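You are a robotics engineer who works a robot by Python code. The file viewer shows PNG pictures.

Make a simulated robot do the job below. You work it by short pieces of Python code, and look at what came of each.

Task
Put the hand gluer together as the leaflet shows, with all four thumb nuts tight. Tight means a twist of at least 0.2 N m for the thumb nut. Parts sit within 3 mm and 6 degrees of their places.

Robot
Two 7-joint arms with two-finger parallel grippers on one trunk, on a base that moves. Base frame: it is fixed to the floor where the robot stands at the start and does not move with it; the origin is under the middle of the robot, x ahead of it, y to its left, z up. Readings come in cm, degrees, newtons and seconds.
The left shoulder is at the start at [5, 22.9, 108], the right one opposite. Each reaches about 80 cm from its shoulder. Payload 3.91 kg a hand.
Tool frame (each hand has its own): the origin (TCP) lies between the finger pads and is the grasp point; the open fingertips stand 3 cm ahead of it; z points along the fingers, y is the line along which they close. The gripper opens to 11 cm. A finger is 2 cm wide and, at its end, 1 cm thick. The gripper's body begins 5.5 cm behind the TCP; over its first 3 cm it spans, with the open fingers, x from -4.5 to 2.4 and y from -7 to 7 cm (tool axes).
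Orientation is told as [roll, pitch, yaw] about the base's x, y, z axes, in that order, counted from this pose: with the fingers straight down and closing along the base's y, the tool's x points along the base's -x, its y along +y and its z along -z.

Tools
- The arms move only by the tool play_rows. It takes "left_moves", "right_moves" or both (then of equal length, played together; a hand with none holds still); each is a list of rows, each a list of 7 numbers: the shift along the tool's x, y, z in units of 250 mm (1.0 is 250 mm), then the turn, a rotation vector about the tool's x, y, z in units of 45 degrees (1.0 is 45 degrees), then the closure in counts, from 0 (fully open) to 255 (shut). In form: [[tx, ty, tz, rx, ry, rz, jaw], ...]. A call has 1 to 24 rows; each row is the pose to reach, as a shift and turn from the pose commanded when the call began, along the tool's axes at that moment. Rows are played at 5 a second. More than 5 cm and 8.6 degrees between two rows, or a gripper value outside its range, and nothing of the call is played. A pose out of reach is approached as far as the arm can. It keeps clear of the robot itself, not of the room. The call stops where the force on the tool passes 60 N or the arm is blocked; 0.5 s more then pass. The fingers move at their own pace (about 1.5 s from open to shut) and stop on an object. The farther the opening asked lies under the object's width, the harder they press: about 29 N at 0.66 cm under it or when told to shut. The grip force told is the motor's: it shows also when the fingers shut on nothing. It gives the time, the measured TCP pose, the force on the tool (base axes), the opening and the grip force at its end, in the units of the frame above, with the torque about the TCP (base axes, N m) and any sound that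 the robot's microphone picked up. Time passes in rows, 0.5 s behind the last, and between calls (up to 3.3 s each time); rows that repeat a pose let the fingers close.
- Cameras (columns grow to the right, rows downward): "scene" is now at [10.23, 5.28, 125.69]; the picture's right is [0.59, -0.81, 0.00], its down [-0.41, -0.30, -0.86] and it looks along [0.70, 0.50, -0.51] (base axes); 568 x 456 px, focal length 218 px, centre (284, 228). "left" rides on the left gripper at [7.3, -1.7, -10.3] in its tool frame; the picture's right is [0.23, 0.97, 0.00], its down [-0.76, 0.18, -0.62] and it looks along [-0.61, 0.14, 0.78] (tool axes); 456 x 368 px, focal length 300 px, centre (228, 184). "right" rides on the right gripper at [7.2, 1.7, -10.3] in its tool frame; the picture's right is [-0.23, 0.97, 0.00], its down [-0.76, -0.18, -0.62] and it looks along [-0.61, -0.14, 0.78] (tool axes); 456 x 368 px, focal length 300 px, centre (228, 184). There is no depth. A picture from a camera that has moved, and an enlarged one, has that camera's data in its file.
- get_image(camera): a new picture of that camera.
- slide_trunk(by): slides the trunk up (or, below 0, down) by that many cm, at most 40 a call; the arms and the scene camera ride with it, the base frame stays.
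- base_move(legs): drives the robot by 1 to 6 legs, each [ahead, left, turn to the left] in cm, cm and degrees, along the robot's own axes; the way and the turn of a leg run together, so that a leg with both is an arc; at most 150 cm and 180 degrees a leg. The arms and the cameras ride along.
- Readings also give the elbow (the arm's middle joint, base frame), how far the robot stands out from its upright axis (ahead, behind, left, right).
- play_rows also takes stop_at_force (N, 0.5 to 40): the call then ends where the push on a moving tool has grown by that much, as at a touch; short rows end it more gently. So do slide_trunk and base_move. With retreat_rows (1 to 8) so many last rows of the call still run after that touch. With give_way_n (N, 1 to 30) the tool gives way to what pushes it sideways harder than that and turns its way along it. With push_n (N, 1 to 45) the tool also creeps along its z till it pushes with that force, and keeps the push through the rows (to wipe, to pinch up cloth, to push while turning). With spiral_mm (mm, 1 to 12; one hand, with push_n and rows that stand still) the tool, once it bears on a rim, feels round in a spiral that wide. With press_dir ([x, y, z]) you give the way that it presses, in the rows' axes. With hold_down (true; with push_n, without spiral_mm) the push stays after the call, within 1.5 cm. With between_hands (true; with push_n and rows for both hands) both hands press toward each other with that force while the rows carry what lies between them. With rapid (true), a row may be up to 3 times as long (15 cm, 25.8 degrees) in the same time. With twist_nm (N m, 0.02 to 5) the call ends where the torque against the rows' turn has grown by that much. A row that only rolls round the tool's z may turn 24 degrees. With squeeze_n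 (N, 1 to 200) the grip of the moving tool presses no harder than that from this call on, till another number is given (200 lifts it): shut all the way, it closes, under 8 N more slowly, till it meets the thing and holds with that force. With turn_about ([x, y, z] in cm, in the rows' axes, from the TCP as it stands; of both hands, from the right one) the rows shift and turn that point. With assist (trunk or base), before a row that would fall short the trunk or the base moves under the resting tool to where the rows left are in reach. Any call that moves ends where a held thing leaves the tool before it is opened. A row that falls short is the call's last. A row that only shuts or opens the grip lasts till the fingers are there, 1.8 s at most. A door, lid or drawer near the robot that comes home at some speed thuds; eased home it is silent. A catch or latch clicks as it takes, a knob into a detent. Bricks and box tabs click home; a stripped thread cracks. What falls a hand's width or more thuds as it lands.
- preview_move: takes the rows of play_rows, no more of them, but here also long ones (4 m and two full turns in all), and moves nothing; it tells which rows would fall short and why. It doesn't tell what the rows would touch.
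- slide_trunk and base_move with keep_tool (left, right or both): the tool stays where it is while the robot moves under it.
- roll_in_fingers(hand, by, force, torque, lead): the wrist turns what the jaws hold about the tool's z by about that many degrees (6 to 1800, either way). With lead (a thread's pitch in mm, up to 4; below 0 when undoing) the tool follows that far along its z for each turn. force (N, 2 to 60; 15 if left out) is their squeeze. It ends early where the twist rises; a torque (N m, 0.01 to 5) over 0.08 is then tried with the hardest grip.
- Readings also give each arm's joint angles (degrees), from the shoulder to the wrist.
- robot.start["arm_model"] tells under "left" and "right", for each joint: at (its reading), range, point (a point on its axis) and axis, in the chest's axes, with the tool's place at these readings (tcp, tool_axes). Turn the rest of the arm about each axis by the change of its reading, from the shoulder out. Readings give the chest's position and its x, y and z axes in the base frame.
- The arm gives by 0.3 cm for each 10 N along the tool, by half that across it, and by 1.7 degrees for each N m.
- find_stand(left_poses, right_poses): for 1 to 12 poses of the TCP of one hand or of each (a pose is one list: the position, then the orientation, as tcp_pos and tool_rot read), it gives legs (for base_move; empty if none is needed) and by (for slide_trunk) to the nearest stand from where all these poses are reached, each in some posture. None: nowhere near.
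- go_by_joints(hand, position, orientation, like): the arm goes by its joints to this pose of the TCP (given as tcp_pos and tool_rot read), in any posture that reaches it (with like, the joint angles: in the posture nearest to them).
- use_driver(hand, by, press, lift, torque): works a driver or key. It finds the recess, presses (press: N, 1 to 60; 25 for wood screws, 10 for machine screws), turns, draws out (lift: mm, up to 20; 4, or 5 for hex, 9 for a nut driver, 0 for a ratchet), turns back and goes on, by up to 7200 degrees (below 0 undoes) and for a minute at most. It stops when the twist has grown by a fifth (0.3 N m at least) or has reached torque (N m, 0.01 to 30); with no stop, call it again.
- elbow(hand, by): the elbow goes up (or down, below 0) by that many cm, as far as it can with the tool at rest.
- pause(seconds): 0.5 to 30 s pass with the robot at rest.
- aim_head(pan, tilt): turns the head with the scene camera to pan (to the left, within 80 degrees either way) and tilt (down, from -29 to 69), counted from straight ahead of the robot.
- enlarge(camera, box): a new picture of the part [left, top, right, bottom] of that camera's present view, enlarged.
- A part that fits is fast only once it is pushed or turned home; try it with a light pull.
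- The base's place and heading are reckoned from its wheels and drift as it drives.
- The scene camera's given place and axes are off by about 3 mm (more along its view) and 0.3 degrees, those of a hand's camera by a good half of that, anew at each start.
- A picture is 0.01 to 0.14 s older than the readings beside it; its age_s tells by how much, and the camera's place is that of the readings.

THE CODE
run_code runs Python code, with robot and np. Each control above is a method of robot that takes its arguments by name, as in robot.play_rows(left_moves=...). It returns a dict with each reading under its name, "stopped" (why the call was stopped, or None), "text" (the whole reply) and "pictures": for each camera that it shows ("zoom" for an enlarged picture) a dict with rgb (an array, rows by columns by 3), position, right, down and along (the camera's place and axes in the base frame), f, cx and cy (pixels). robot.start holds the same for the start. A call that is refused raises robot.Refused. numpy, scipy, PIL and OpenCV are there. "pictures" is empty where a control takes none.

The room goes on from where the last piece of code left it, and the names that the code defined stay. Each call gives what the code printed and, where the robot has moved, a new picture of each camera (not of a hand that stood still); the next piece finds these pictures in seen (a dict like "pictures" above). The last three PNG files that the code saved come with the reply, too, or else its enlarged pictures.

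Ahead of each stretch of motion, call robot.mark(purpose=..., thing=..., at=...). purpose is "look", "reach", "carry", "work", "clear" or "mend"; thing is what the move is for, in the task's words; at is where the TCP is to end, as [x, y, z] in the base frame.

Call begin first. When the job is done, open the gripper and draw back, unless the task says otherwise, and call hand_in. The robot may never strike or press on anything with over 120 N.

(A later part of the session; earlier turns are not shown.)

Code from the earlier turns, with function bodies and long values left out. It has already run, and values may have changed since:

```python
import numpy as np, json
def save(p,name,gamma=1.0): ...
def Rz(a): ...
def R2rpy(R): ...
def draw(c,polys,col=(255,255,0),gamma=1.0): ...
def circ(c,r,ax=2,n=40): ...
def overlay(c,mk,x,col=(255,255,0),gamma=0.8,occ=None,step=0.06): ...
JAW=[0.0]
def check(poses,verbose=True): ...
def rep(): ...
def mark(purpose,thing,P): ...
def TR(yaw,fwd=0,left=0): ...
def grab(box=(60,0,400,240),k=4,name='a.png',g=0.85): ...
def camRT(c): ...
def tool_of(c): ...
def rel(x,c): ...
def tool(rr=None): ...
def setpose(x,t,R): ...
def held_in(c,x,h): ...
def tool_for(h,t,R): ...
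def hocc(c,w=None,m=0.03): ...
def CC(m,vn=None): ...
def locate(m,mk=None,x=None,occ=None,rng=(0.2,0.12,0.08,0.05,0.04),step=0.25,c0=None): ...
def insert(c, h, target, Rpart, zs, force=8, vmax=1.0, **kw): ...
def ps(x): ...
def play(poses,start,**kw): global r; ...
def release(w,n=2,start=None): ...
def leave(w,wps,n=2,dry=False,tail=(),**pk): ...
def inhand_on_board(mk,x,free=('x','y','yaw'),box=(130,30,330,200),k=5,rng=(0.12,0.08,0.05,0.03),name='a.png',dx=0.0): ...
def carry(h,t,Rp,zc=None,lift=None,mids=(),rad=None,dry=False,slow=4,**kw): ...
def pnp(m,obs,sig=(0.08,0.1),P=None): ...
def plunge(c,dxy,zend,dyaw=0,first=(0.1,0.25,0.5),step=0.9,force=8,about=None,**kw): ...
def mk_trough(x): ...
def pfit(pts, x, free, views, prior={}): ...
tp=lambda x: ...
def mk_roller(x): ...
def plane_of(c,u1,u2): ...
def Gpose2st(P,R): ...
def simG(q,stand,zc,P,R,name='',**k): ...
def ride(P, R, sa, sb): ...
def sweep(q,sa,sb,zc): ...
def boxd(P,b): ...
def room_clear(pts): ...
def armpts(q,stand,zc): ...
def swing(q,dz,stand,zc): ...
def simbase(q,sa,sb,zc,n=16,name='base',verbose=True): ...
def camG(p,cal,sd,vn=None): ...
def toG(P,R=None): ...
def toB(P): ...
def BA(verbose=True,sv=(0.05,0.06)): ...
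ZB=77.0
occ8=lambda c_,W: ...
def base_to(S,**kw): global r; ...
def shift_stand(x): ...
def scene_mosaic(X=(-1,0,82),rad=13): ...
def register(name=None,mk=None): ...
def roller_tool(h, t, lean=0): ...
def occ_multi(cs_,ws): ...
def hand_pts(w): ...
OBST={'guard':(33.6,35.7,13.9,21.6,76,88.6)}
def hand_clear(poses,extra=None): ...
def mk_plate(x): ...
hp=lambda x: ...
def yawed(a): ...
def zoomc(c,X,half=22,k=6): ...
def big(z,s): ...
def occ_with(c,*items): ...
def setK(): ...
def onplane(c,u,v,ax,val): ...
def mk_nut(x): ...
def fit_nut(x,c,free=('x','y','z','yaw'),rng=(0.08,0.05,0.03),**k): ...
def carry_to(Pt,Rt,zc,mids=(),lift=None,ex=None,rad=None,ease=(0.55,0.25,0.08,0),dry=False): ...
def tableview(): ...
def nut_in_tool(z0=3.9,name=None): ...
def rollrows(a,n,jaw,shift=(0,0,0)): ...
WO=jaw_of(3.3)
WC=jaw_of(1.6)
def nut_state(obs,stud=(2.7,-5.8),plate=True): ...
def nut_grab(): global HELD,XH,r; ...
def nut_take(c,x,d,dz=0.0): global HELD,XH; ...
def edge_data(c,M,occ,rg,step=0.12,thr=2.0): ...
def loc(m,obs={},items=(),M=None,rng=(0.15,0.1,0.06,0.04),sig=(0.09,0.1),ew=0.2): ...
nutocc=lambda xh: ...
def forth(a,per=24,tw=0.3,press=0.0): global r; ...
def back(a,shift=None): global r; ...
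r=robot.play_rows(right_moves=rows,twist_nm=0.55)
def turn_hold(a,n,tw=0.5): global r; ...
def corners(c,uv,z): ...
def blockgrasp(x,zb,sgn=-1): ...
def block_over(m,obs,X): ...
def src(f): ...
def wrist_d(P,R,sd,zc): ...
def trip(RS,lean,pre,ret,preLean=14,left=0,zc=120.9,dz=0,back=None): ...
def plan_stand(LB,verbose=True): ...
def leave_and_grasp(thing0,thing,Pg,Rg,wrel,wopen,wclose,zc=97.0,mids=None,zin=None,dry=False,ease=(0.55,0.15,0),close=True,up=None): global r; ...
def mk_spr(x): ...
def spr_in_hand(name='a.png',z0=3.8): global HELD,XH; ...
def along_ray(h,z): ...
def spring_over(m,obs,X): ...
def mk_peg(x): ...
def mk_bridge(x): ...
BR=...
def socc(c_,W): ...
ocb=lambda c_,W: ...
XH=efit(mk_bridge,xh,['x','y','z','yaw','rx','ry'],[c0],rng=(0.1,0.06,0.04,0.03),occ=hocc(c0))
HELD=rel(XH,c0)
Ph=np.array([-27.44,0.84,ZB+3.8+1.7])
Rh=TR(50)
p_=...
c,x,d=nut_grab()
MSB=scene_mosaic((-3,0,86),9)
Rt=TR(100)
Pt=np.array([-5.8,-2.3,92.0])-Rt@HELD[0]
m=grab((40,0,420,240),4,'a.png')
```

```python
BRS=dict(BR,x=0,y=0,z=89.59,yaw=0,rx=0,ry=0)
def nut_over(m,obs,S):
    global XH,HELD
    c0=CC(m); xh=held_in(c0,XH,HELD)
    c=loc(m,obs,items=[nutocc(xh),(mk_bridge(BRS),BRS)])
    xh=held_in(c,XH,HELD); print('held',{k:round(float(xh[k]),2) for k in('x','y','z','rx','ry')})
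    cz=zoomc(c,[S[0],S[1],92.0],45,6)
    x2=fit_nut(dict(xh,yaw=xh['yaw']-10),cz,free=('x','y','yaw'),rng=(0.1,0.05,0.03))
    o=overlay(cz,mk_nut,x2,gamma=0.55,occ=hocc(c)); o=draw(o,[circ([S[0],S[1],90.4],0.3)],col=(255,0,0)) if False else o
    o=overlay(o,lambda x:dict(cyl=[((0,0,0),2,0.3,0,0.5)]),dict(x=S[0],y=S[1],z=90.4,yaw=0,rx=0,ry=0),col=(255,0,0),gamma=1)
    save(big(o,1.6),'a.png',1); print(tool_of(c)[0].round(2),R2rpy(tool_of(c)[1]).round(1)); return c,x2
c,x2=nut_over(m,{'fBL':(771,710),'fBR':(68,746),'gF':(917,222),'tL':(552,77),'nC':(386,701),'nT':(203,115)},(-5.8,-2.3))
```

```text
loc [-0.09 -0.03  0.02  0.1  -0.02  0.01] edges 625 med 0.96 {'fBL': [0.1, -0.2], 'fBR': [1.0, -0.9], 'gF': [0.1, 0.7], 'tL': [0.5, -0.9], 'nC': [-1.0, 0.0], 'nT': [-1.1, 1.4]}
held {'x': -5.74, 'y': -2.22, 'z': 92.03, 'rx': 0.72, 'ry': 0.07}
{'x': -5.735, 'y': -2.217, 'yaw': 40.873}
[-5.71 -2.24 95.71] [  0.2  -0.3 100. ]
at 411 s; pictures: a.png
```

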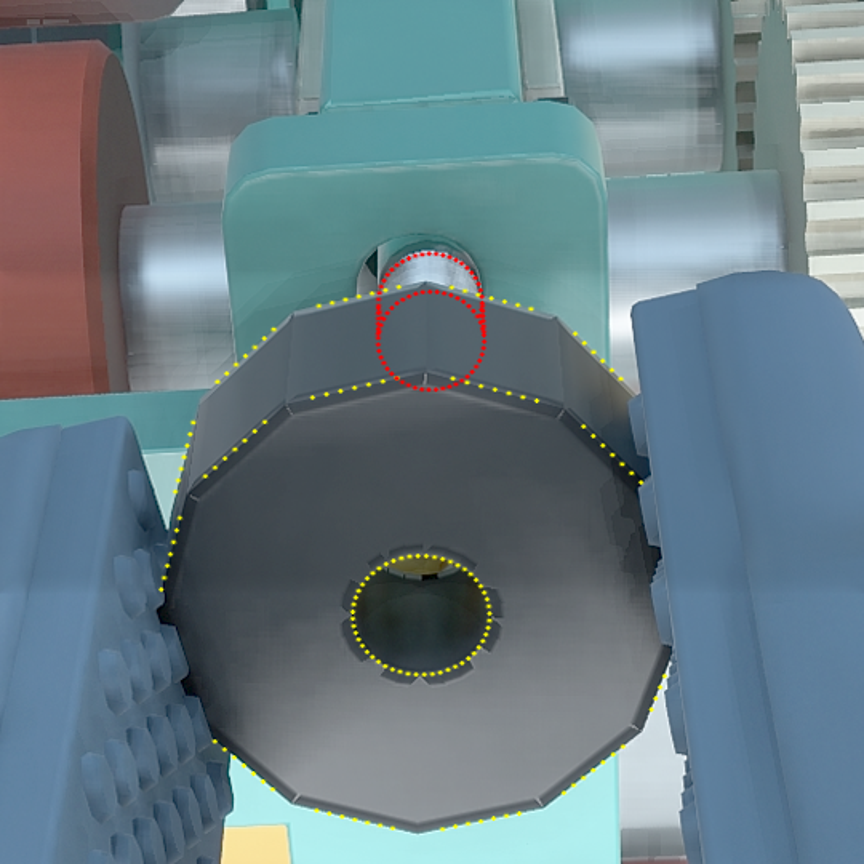

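```python
plunge(c,(-0.065,-0.10),94.15,first=(0.1,0.28,0.5),step=0.22,force=3)
m=grab((40,0,420,240),4,None)
c=loc(m,{},items=[nutocc(held_in(CC(m),XH,HELD)),(mk_bridge(BRS),BRS)]); print(tool_of(c)[0]); save(m,'a.png')
nut_in_tool(3.75)
```

```text
plan: rows 8 clear 4.4 margin 9 reach 27.4 q [  30.  107.  -57.  134.  -98.   61. -133.] elbow [ 94.  37. 128.]
t 413.1 G [-5.9  -2.22 94.49] rpy [ 1.000e-01 -3.000e-01  1.001e+02] F [0.0, 0.9, -0.1] M [0.03, -0.08, 0.0] w 2.41 gf 28.2 | stop: stopped in row 8 (right hand): the force on the tool changed by as much as was asked; the commanded pose now lies on the row's line, as far along as the tool got
   q [30.0, 107.3, -56.9, 134.0, -97.2, 60.9, -133.5] elbow [ 93.8  36.8 128.2] chest z 120.86
 ! right joints allow a turn about the tool's z of: [300.0, -40.0]
 ! stopped in row 8 (right hand): the force on the tool changed by as much as was asked; the commanded pose now lies on the row's line, as far along as the tool got
loc [-0.12  0.04 -0.01 -0.02 -0.01  0.  ] edges 399 med 0.34 
[-5.77834128 -2.18977691 94.52434676]
{'x': -5.914, 'y': -2.193, 'z': 90.785, 'yaw': 11.598}
nut in tool [-3.000e-03  3.000e-03  3.703e+00] flats off 1.5
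at 413 s; pictures: scene, right, a.png
```

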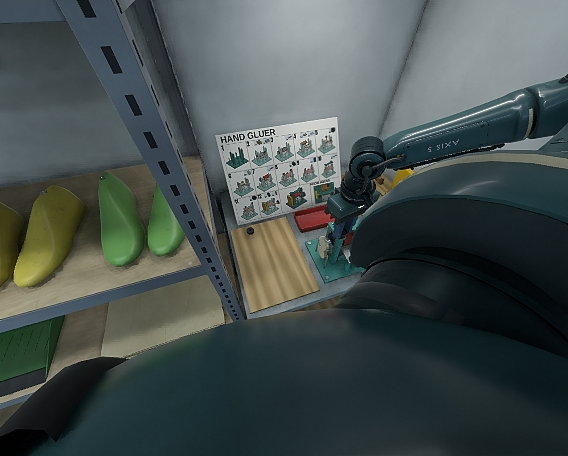

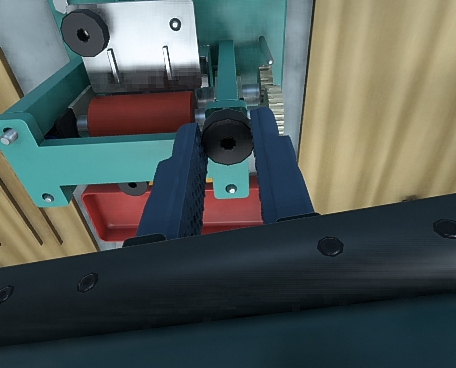

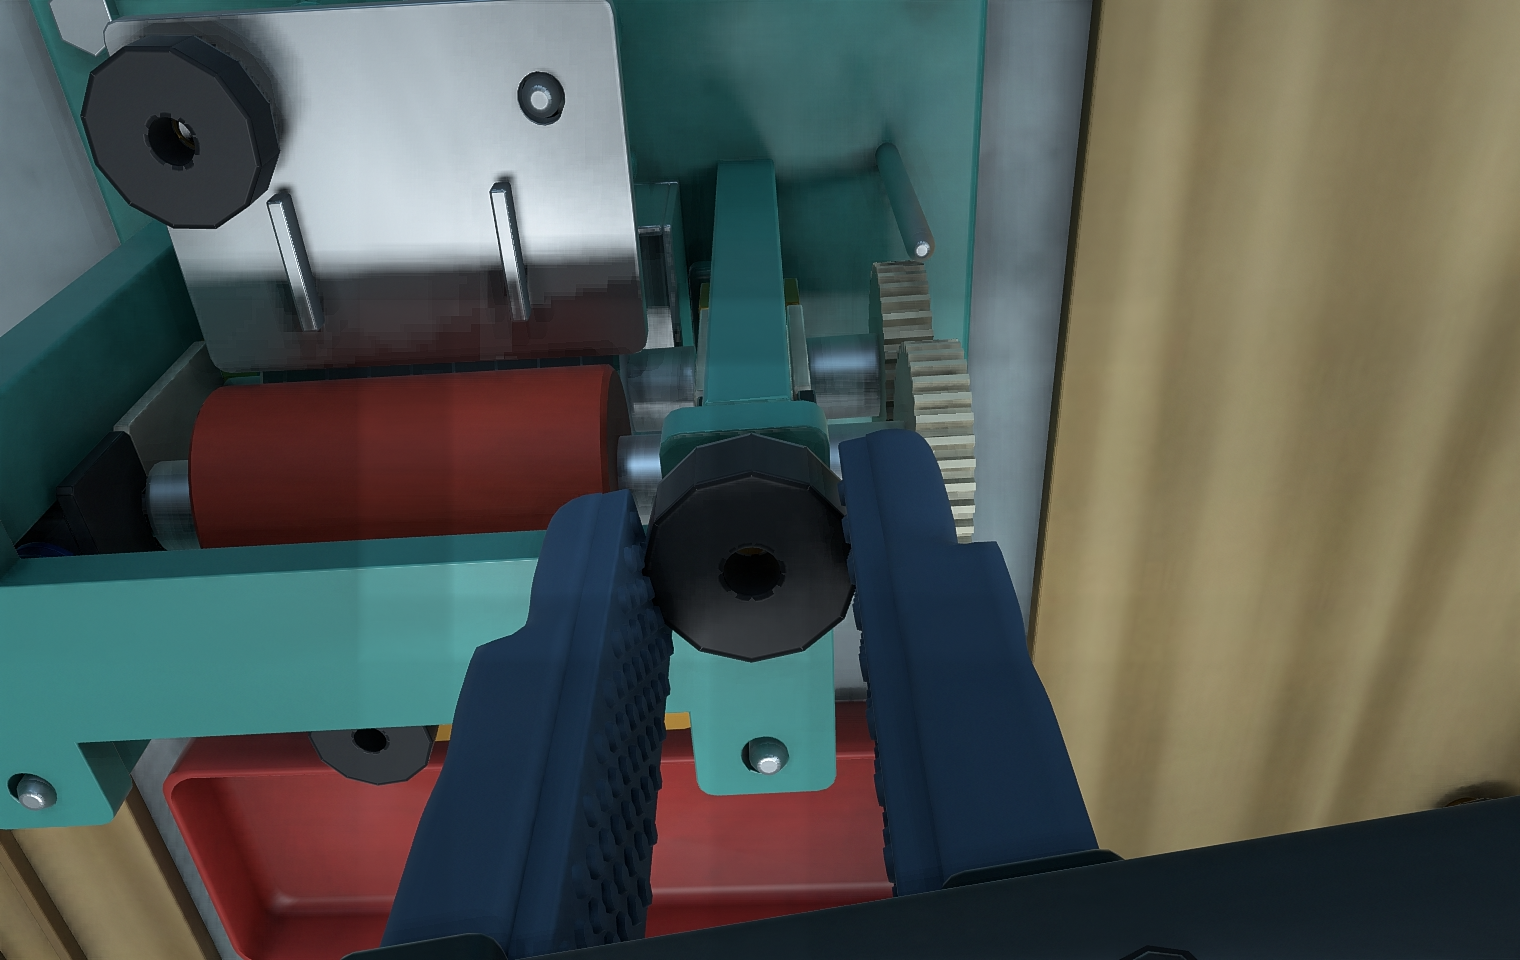

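```python
c,x2=nut_over(m,{'fBL':(769,763),'fBR':(31,800),'gF':(922,249),'tL':(540,99),'nC':(371,739),'nT':(171,141)},(-5.8,-2.3))
```

```text
loc [-0.11 -0.07 -0.03  0.08 -0.05  0.07] edges 590 med 0.94 {'fBL': [-0.4, 0.6], 'fBR': [1.5, -0.8], 'gF': [-0.1, 0.3], 'tL': [-0.2, -1.2], 'nC': [-1.3, 1.1], 'nT': [-0.1, 0.3]}
held {'x': -5.81, 'y': -2.29, 'z': 90.78, 'rx': 0.63, 'ry': 0.03}
{'x': -5.807, 'y': -2.296, 'yaw': 41.315}
[-5.78 -2.31 94.45] [  0.1  -0.3 100. ]
at 413 s; pictures: a.png
```

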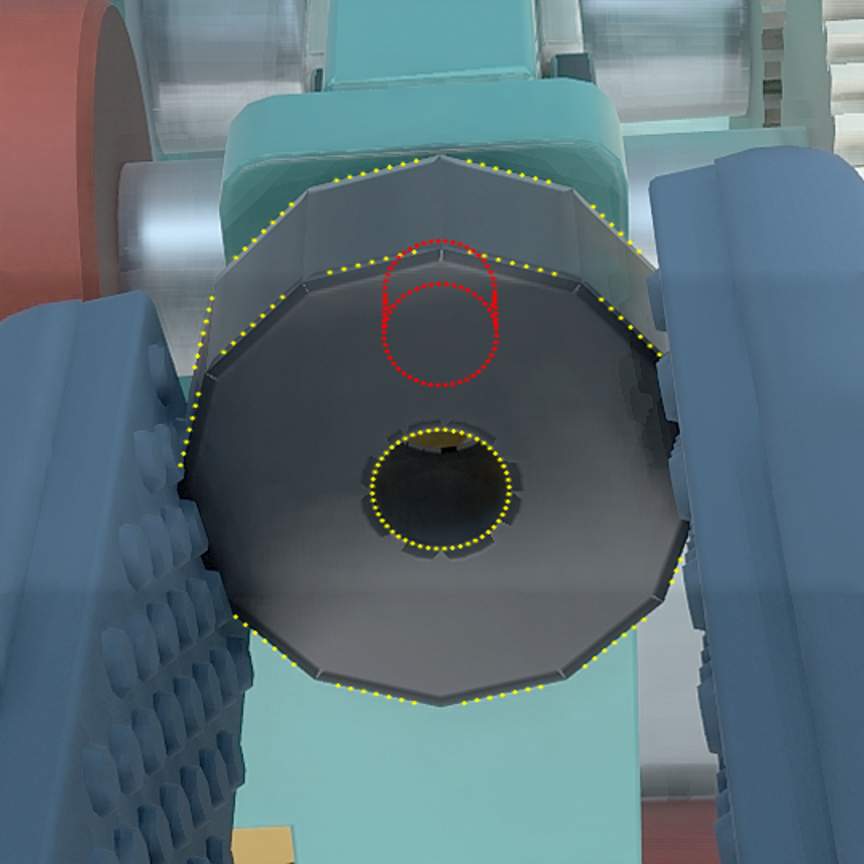

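```python
P,R=tool(); A2=239.3
check([(P,Rz(-a)@R,WC) for a in np.linspace(0,A2,12)])
mark('work','thumb nut on the left front stud',P-[0,0,0.3])
tot3=forth(A2,press=0.15); print(r['right_joint angles'],r['right_elbow'])
m=grab((40,0,420,240),3,'a.png'); nut_in_tool(3.75)
```

```text
plan: rows 12 clear 4.1 margin 10 reach 27.6 q [ 36. 106. -61. 134. -97.  64. 105.] elbow [ 94.  37. 127.]
t 415.7 turned 239 F [-3.1, 3.1, -0.1] M [-0.01, 0.0, 0.0] w 2.35 z 94.44 | None
[34.5, 106.5, -60.5, 134.0, -97.7, 62.5, 105.5] [98.61, 21.07, 127.34]
{'x': -5.962, 'y': -2.415, 'z': 90.62, 'yaw': 16.673}
nut in tool [-0.017  0.013  3.674] flats off 5.8
at 416 s; pictures: scene, right, a.png
```

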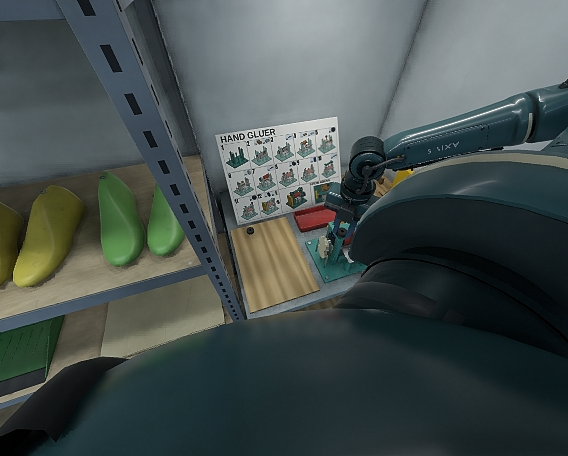

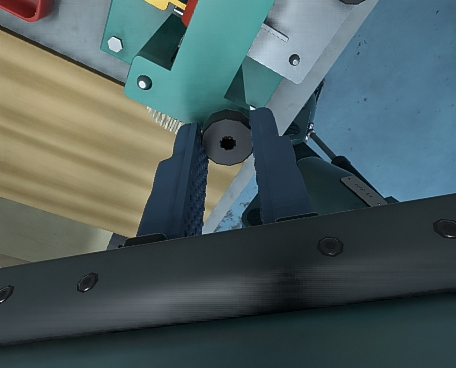

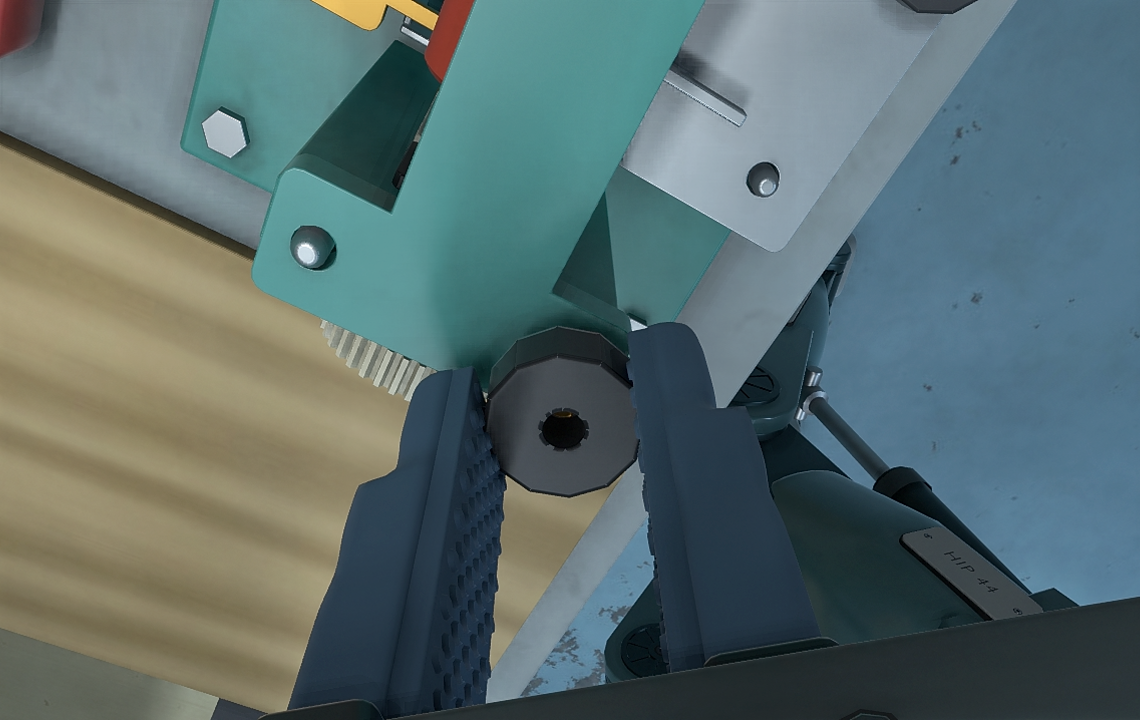

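```python
for i in range(4):
    back(A2); d=forth(A2,press=0.06); tot3+=d
    h,dy=nut_in_tool(3.75)
    if r['stopped'] or r['right_moment'][2]>0.1: break
print(tot3); m=grab((40,0,420,240),3,'a.png')
```

```text
t 421.8 turned 239 F [1.1, -0.4, 0.1] M [-0.03, -0.03, 0.0] w 2.49 z 94.4 | None
{'x': -5.888, 'y': -2.32, 'z': 90.611, 'yaw': 17.875}
nut in tool [-0.025  0.01   3.629] flats off 6.9
t 427.7 turned 239 F [-2.1, 2.0, -0.6] M [-0.04, -0.01, 0.03] w 2.49 z 94.35 | None
{'x': -5.772, 'y': -2.344, 'z': 90.551, 'yaw': 18.33}
nut in tool [-0.016  0.014  3.643] flats off 7.3
t 434.3 turned 239 F [0.5, 2.1, 0.1] M [-0.01, 0.09, -0.01] w 2.32 z 94.15 | None
{'x': -5.853, 'y': -2.251, 'z': 90.579, 'yaw': 18.742}
nut in tool [-0.103  0.013  3.635] flats off 7.9
t 440.3 turned 240 F [-2.2, 3.5, 0.8] M [0.03, 0.06, 0.03] w 2.45 z 93.95 | None
{'x': -5.781, 'y': -2.37, 'z': 90.446, 'yaw': 19.717}
nut in tool [-0.03   0.013  3.603] flats off 9.0
1197.3
at 440 s; pictures: scene, right, a.png
```

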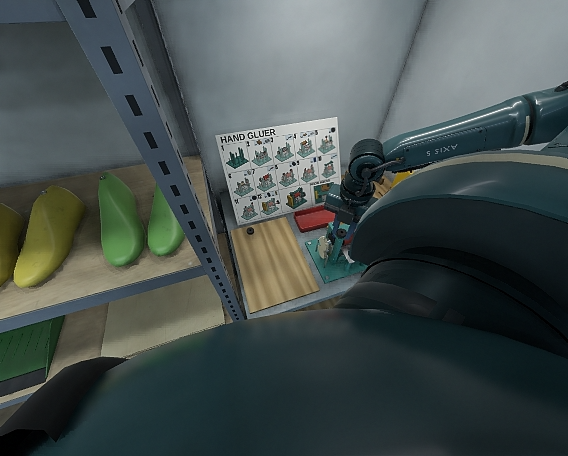

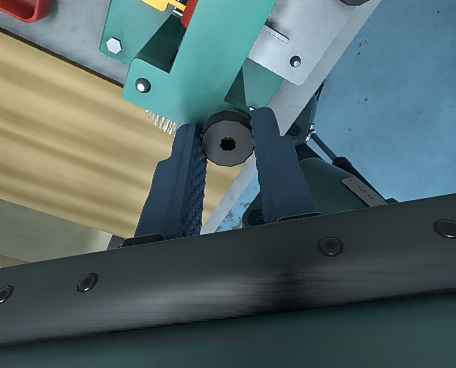

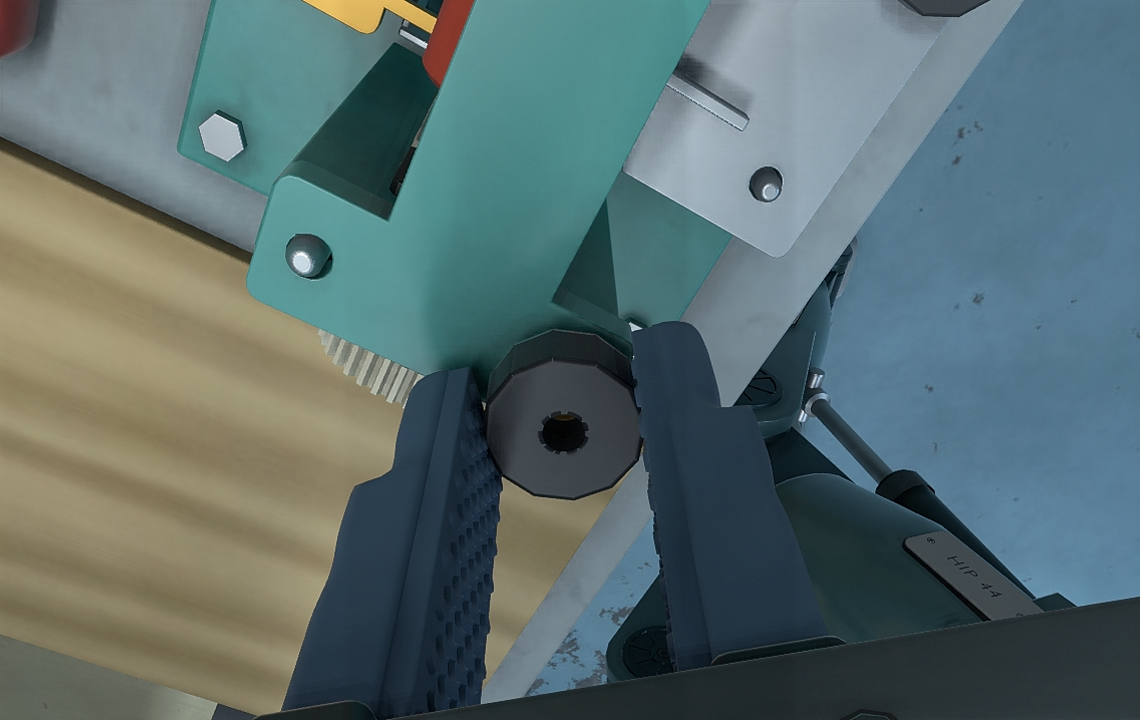

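```python
for i in range(3):
    a=A2+ (8 if i==0 else 0); back(a); d=forth(a,per=18,press=0.03 if i==0 else 0); tot3+=d
    h,dy=nut_in_tool(3.65)
    if r['stopped'] or r['right_moment'][2]>0.15: break
print(tot3); m=grab((40,0,420,240),3,'a.png')
```

```text
t 447.2 turned 247 F [-1.4, 3.8, 0.7] M [-0.09, 0.0, 0.16] w 2.41 z 93.92 | None
{'x': -5.771, 'y': -2.379, 'z': 90.324, 'yaw': 11.523}
nut in tool [-0.013  0.009  3.634] flats off 0.6
1444.6
at 447 s; pictures: scene, a.png
```

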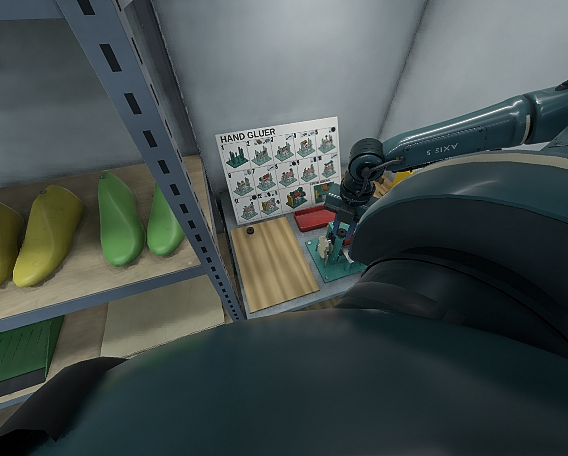

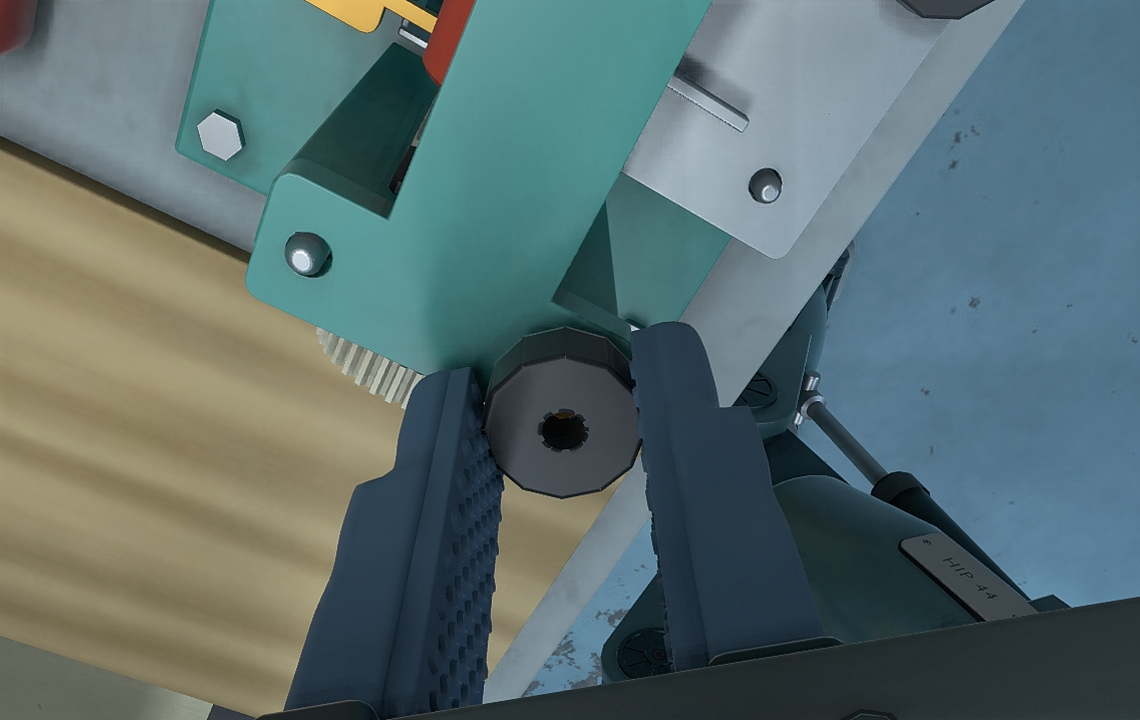

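```python
turn_hold(42,5,0.8); print(r['right_joint angles']); nut_in_tool(3.65,'a.png')
```

```text
t 448.7 [-0.5, 0.0, 168.5] F [-0.1, -0.2, 0.7] M [0.01, 0.04, 0.11] w 2.41 None
[37.5, 105.5, -63.6, 133.8, -98.9, 63.3, 147.3]
{'x': -5.864, 'y': -2.319, 'z': 90.347, 'yaw': 29.825}
nut in tool [-0.008  0.013  3.64 ] flats off 0.5
at 449 s; pictures: scene, right, a.png
```

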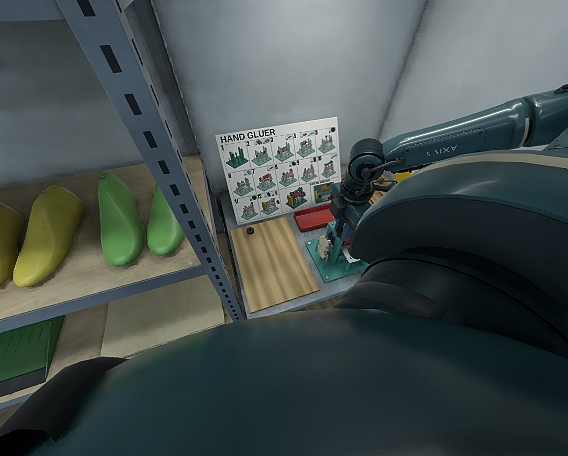

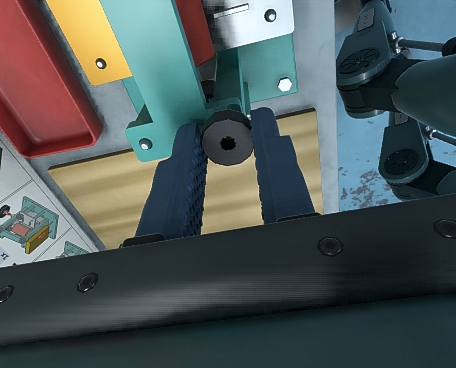

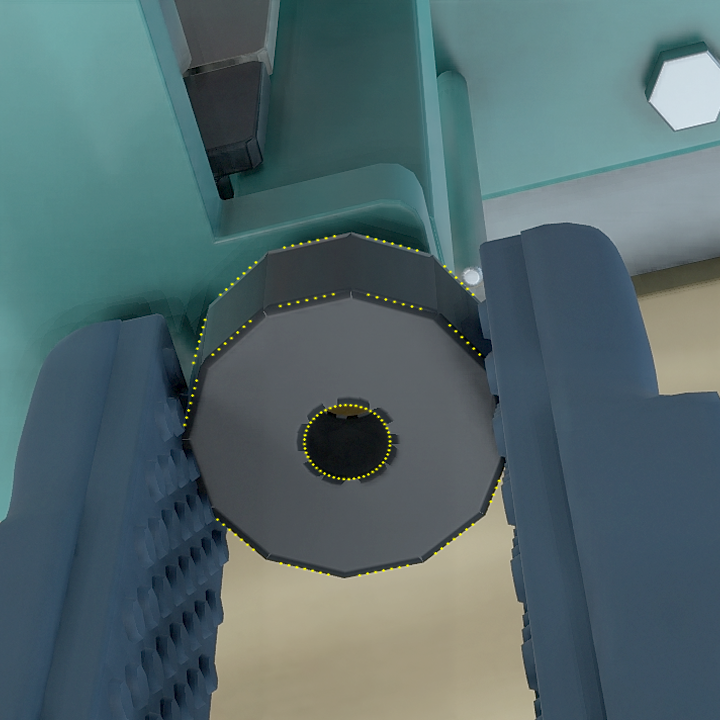

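```python
back(209.5); turn_hold(100,7,0.6); nut_in_tool(3.65)
k=0
while r['right_moment'][2]<0.27 and not r['stopped'] and k<3:
    turn_hold(32,3,0.6); h,dy=nut_in_tool(3.65,'a.png'); k+=1
```

```text
t 454.6 [-0.1, 0.1, -82.3] F [-1.0, -2.5, -0.3] M [0.03, 0.05, 0.17] w 2.32 None
{'x': -5.648, 'y': -2.357, 'z': 90.423, 'yaw': 12.27}
nut in tool [0.079 0.009 3.649] flats off -6.4
t 456.1 [-0.3, 0.2, -114.1] F [-0.4, 0.4, -0.9] M [0.02, 0.01, 0.25] w 2.32 None
{'x': -5.743, 'y': -2.339, 'z': 90.302, 'yaw': 11.354}
nut in tool [0.079 0.01  3.649] flats off -5.5
t 457.6 [-0.1, 0.4, -146.0] F [-0.1, -0.7, 1.4] M [0.06, 0.0, 0.22] w 2.49 None
{'x': -5.719, 'y': -2.274, 'z': 90.445, 'yaw': 29.344}
nut in tool [-0.051  0.012  3.65 ] flats off 14.5
t 459.1 [-0.6, -0.2, -178.1] F [-0.9, 2.2, -0.7] M [0.03, -0.01, 0.25] w 2.39 None
{'x': -5.801, 'y': -2.468, 'z': 90.364, 'yaw': -2.863}
nut in tool [0.077 0.015 3.662] flats off 14.4
at 459 s; pictures: scene, right, a.png
```

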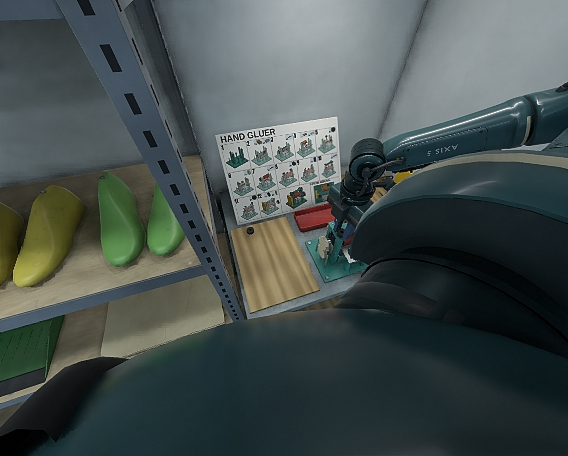

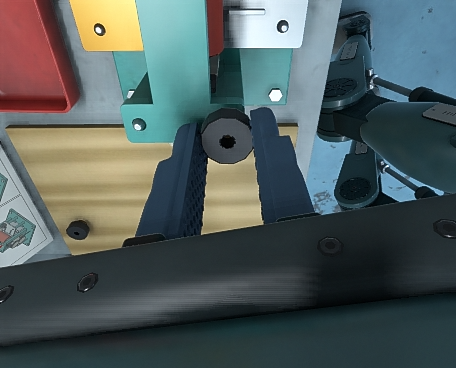

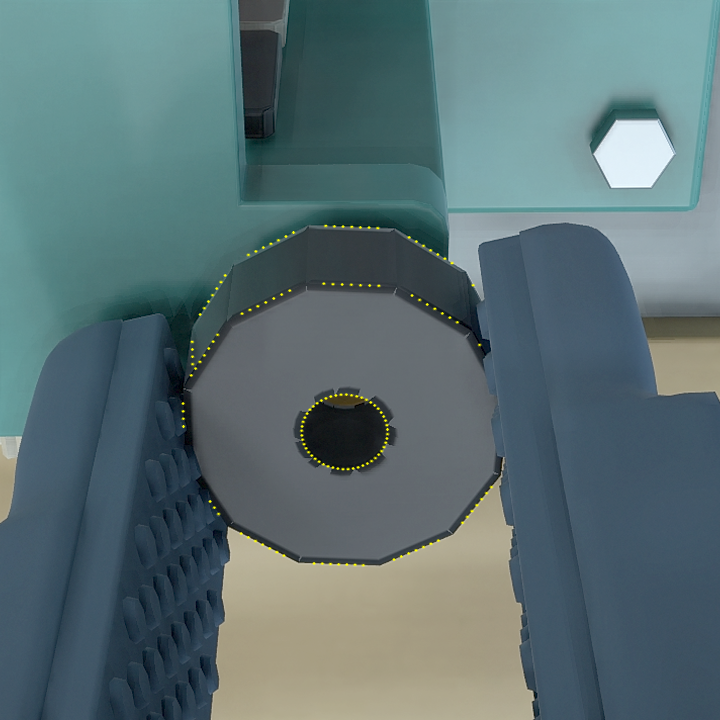

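```python
back(194.0); nut_in_tool(3.65,'a.png')
turn_hold(20,3,0.7); nut_in_tool(3.65,'b.png')
if r['right_moment'][2]<0.3:
    turn_hold(20,3,0.7); nut_in_tool(3.65,'c.png')
```

```text
{'x': -5.685, 'y': -2.324, 'z': 90.227, 'yaw': 27.233}
nut in tool [ 5.000e-02 -1.000e-03  3.714e+00] flats off 0.8
t 464.0 [0.4, -0.1, -4.2] F [-0.5, 1.0, -0.2] M [0.05, -0.11, 0.18] w 2.44 None
{'x': -5.764, 'y': -2.362, 'z': 90.345, 'yaw': -4.135}
nut in tool [ 2.800e-02 -3.000e-03  3.706e+00] flats off -10.7
t 465.1 [0.5, 0.2, -24.2] F [-1.0, 0.6, -0.2] M [0.0, -0.01, 0.07] w 2.47 None
{'x': -5.787, 'y': -2.332, 'z': 90.316, 'yaw': 25.041}
nut in tool [ 0.025 -0.004  3.695] flats off 8.4
at 465 s; pictures: scene, right, a.png, b.png, c.png
```

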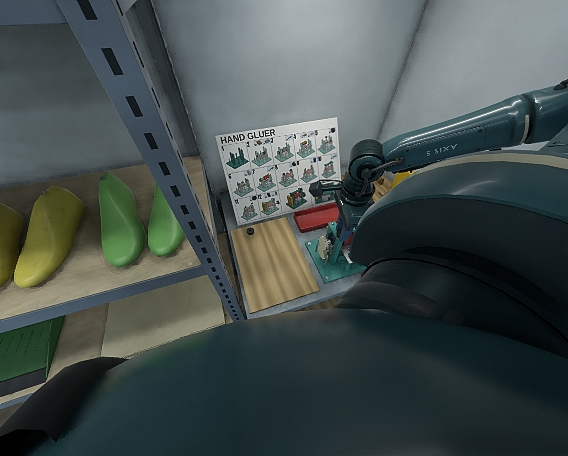

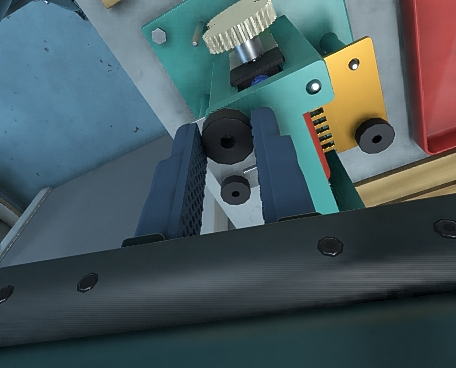

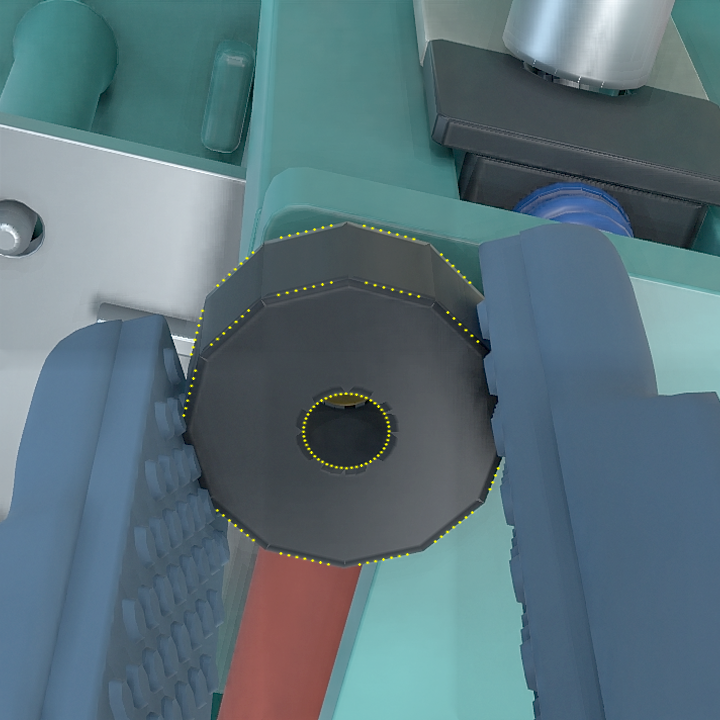

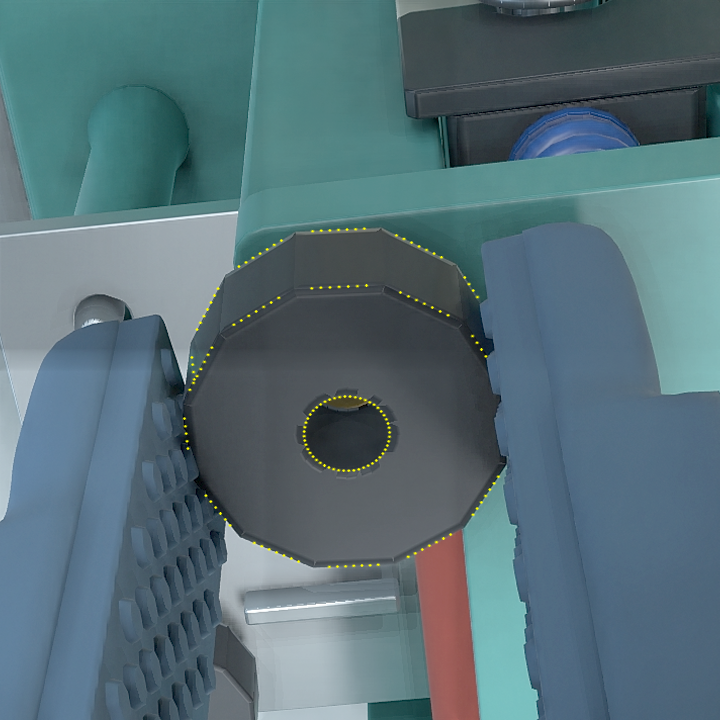

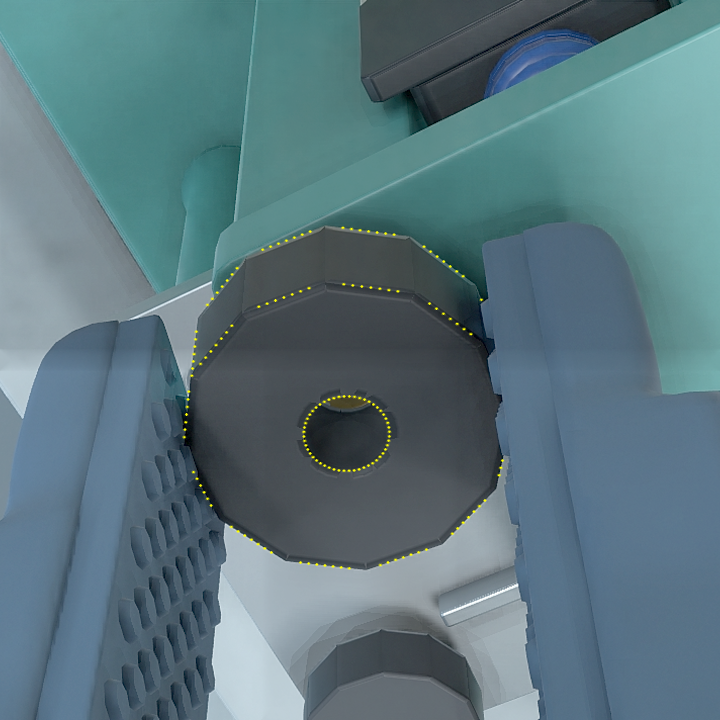

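```python
print(r['right_grip_force'])
rows=[[0,0,0,0,0,0,255]]+rollrows(9,3,255)
r=robot.play_rows(right_moves=rows,twist_nm=0.7); JAW[0]=255
print(r['time'],r['right_tool_rot'],r['right_force'],r['right_moment'],r['right_width'],r['right_grip_force'],r['stopped'])
nut_in_tool(3.65,'a.png')
```

```text
28.8
466.3 [0.3, 0.0, -33.3] [-0.1, -0.9, -0.2] [0.01, -0.01, -0.01] 2.38 29.2 None
{'x': -5.837, 'y': -2.364, 'z': 90.445, 'yaw': 25.331}
nut in tool [ 3.800e-02 -1.000e-03  3.703e+00] flats off -12.2
at 466 s; pictures: scene, right, a.png
```

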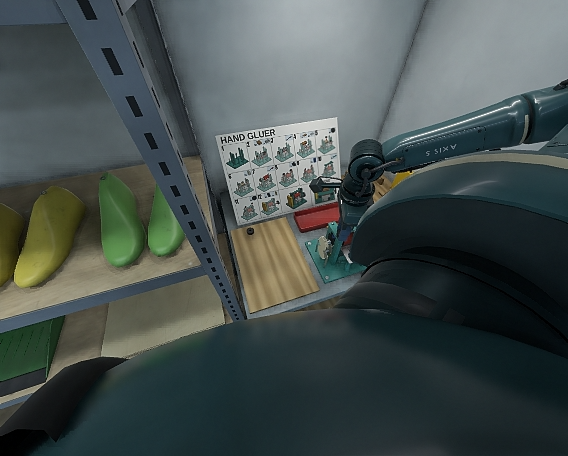

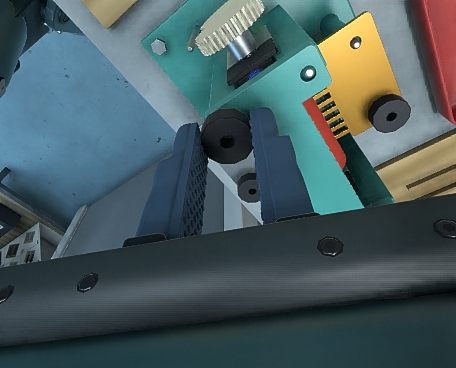

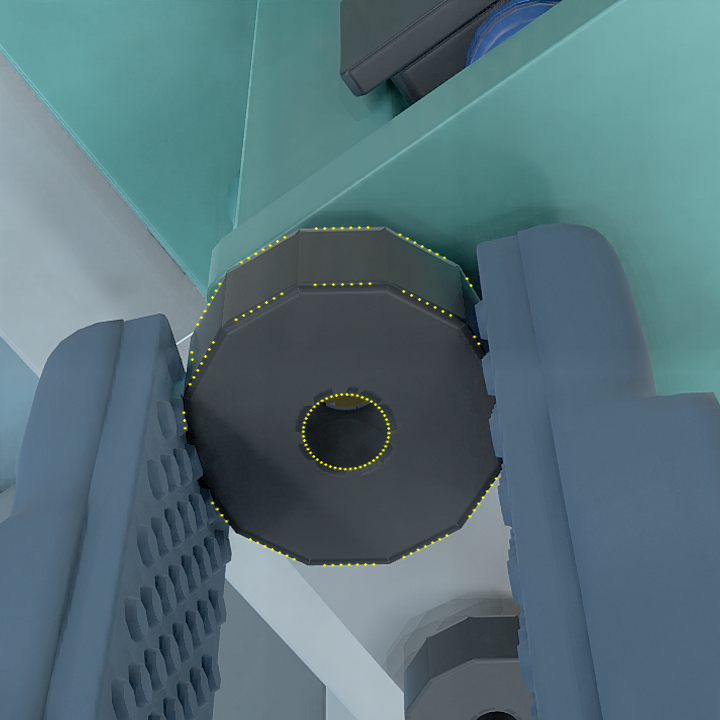

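```python
r=robot.play_rows(right_moves=rollrows(24,5,255),twist_nm=0.27)
print(r['time'],r['right_tool_rot'],r['right_force'],r['right_moment'],r['right_width'],r['right_grip_force'],r['stopped'])
nut_in_tool(3.65,'a.png')
```

```text
467.3 [0.2, 0.1, -38.3] [-0.2, 0.3, -0.2] [-0.05, 0.08, -0.26] 2.33 28.0 stopped in row 3 (right hand): the torque grew by the amount asked; the commanded pose is now the measured one
{'x': -5.744, 'y': -2.267, 'z': 90.292, 'yaw': -4.761}
nut in tool [3.700e-02 2.000e-03 3.697e+00] flats off -7.4
at 467 s; pictures: scene, right, a.png
```

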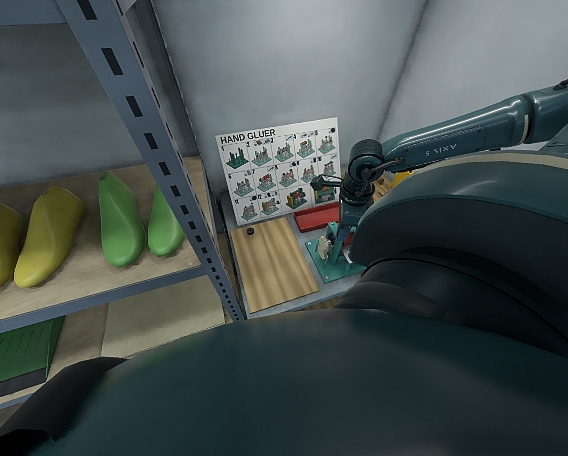

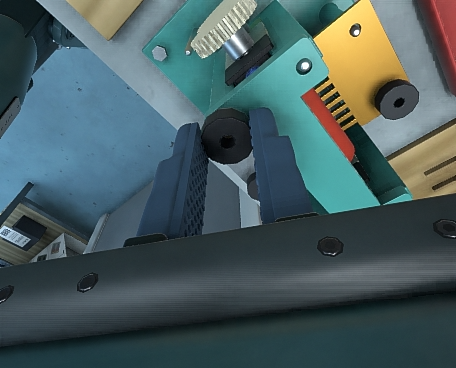

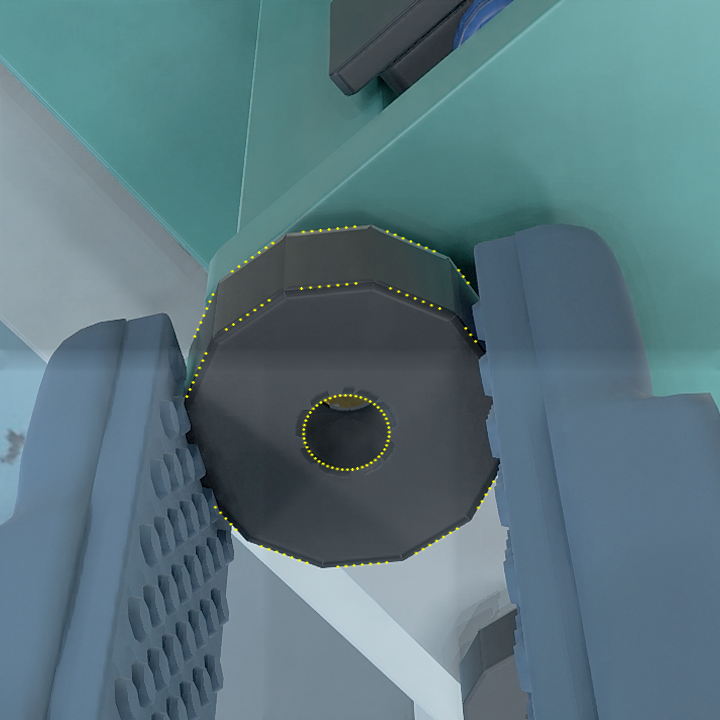

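```python
OBST['nutL']=(-7.1,-4.5,-3.6,-1.0,90,92.2)
Ph=np.array([-27.02,17.12,ZB+3.8+1.7]); Rh=TR(15)
p_=leave_and_grasp('thumb nut on the left front stud','thumb nut',Ph,Rh,3.5,3.9,0,zc=97.2,mids=[([-17,8,96.5],TR(-5))],zin=91,close=False,dry=True,ease=(0.45,0.1,0))
print(np.array([np.r_[p[0],R2rpy(p[1])] for p in p_]).round(1)); hand_clear([(Ph-[0,0,1.8],TR(a),WO) for a in (0,30)])
```

```text
plan: rows 16 clear 4.2 margin 9 reach 50.6 q [  49.   39.  -58.   76. -121.   85.  -53.] elbow [ 74.  53. 105.]
first sideways at [-5.7 -2.3 94.8] [-6.  -2.1 97.1]
hand clear {'wall': 38.2, 'leaflet': 3.0, 'guard': 39.3, 'frameL': 3.0, 'frameR': 9.5, 'studT': 12.8, 'gears': 6.5, 'redroller': 6.6, 'bridge': 3.7, 'nutL': 1.9}
[[ -5.7  -2.3  94.8   0.2   0.2 -27.4]
 [ -6.   -2.1  97.1   0.2   0.2 -27.4]
 [ -8.7   0.4  97.6   0.1   0.1 -21.4]
 [-11.7   3.1  97.2   0.1   0.1 -15.6]
 [-14.6   5.8  96.8   0.    0.   -9.7]
 [-17.5   8.5  95.9   0.    0.   -3.9]
 [-20.3  11.   94.7   0.    0.    1.6]
 [-23.1  13.5  93.2   0.    0.    7.1]
 [-25.6  15.8  91.1   0.    0.   13.6]
 [-27.   17.1  87.7   0.    0.   15. ]
 [-27.   17.1  84.7   0.    0.   15. ]
 [-27.   17.1  83.7   0.    0.   15. ]
 [-27.   17.1  83.    0.    0.   15. ]
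 [-27.   17.1  82.6   0.    0.   15. ]
 [-27.   17.1  82.5   0.    0.   15. ]]
hand clear {'wall': 59.2, 'leaflet': 2.5, 'guard': 55.6, 'frameL': 18.5, 'frameR': 29.0, 'studT': 30.7, 'gears': 16.9, 'redroller': 21.7, 'bridge': 18.2, 'nutL': 20.6}
at 467 s; pictures: none, as the robot has not moved
```

```python
leave_and_grasp('thumb nut on the left front stud','thumb nut',Ph,Rh,3.5,3.9,0,zc=97.2,mids=[([-17,8,96.5],TR(-5))],zin=91,close=False,ease=(0.45,0.1,0))
c,x,d=nut_grab()
HL=grab((0,0,456,250),3,'b.png')
```

```text
plan: rows 16 clear 4.2 margin 9 reach 50.6 q [  49.   39.  -58.   76. -121.   85.  -53.] elbow [ 74.  53. 105.]
first sideways at [-5.7 -2.3 94.8] [-6.  -2.1 97.1]
hand clear {'wall': 38.2, 'leaflet': 3.0, 'guard': 39.3, 'frameL': 3.0, 'frameR': 9.5, 'studT': 12.8, 'gears': 6.5, 'redroller': 6.6, 'bridge': 3.7, 'nutL': 1.9}
t 467.8 G [-5.73 -2.32 94.06] rpy [  0.2   0.2 -26.9] F [0.2, 0.2, -0.4] M [0.02, -0.03, 0.01] w 3.52 gf 0.0 | stop: None
   q [32.9, 106.0, -60.1, 133.6, -98.5, 61.8, -6.4] elbow [ 93.8  36.9 127.5] chest z 121.1
 ! right joints allow a turn about the tool's z of: [180.0, -160.0]
t 471.1 G [-27.13  16.93  83.01] rpy [ 0.7  1.7 15.6] F [3.2, -0.1, 8.0] M [0.12, 1.07, 0.1] w 3.94 gf 0.1 | stop: None
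   q [48.8, 40.4, -58.9, 77.2, -118.8, 83.2, -53.2] elbow [ 75.4  52.9 105.8] chest z 121.25
 ! right joints allow a turn about the tool's z of: [250.0, -120.0]
{'x': -26.985, 'y': 17.1, 'z': 76.99, 'yaw': 16.171}
offset [ 0.148  0.168 -2.223]
at 471 s; pictures: scene, right, a.png, b.png
```

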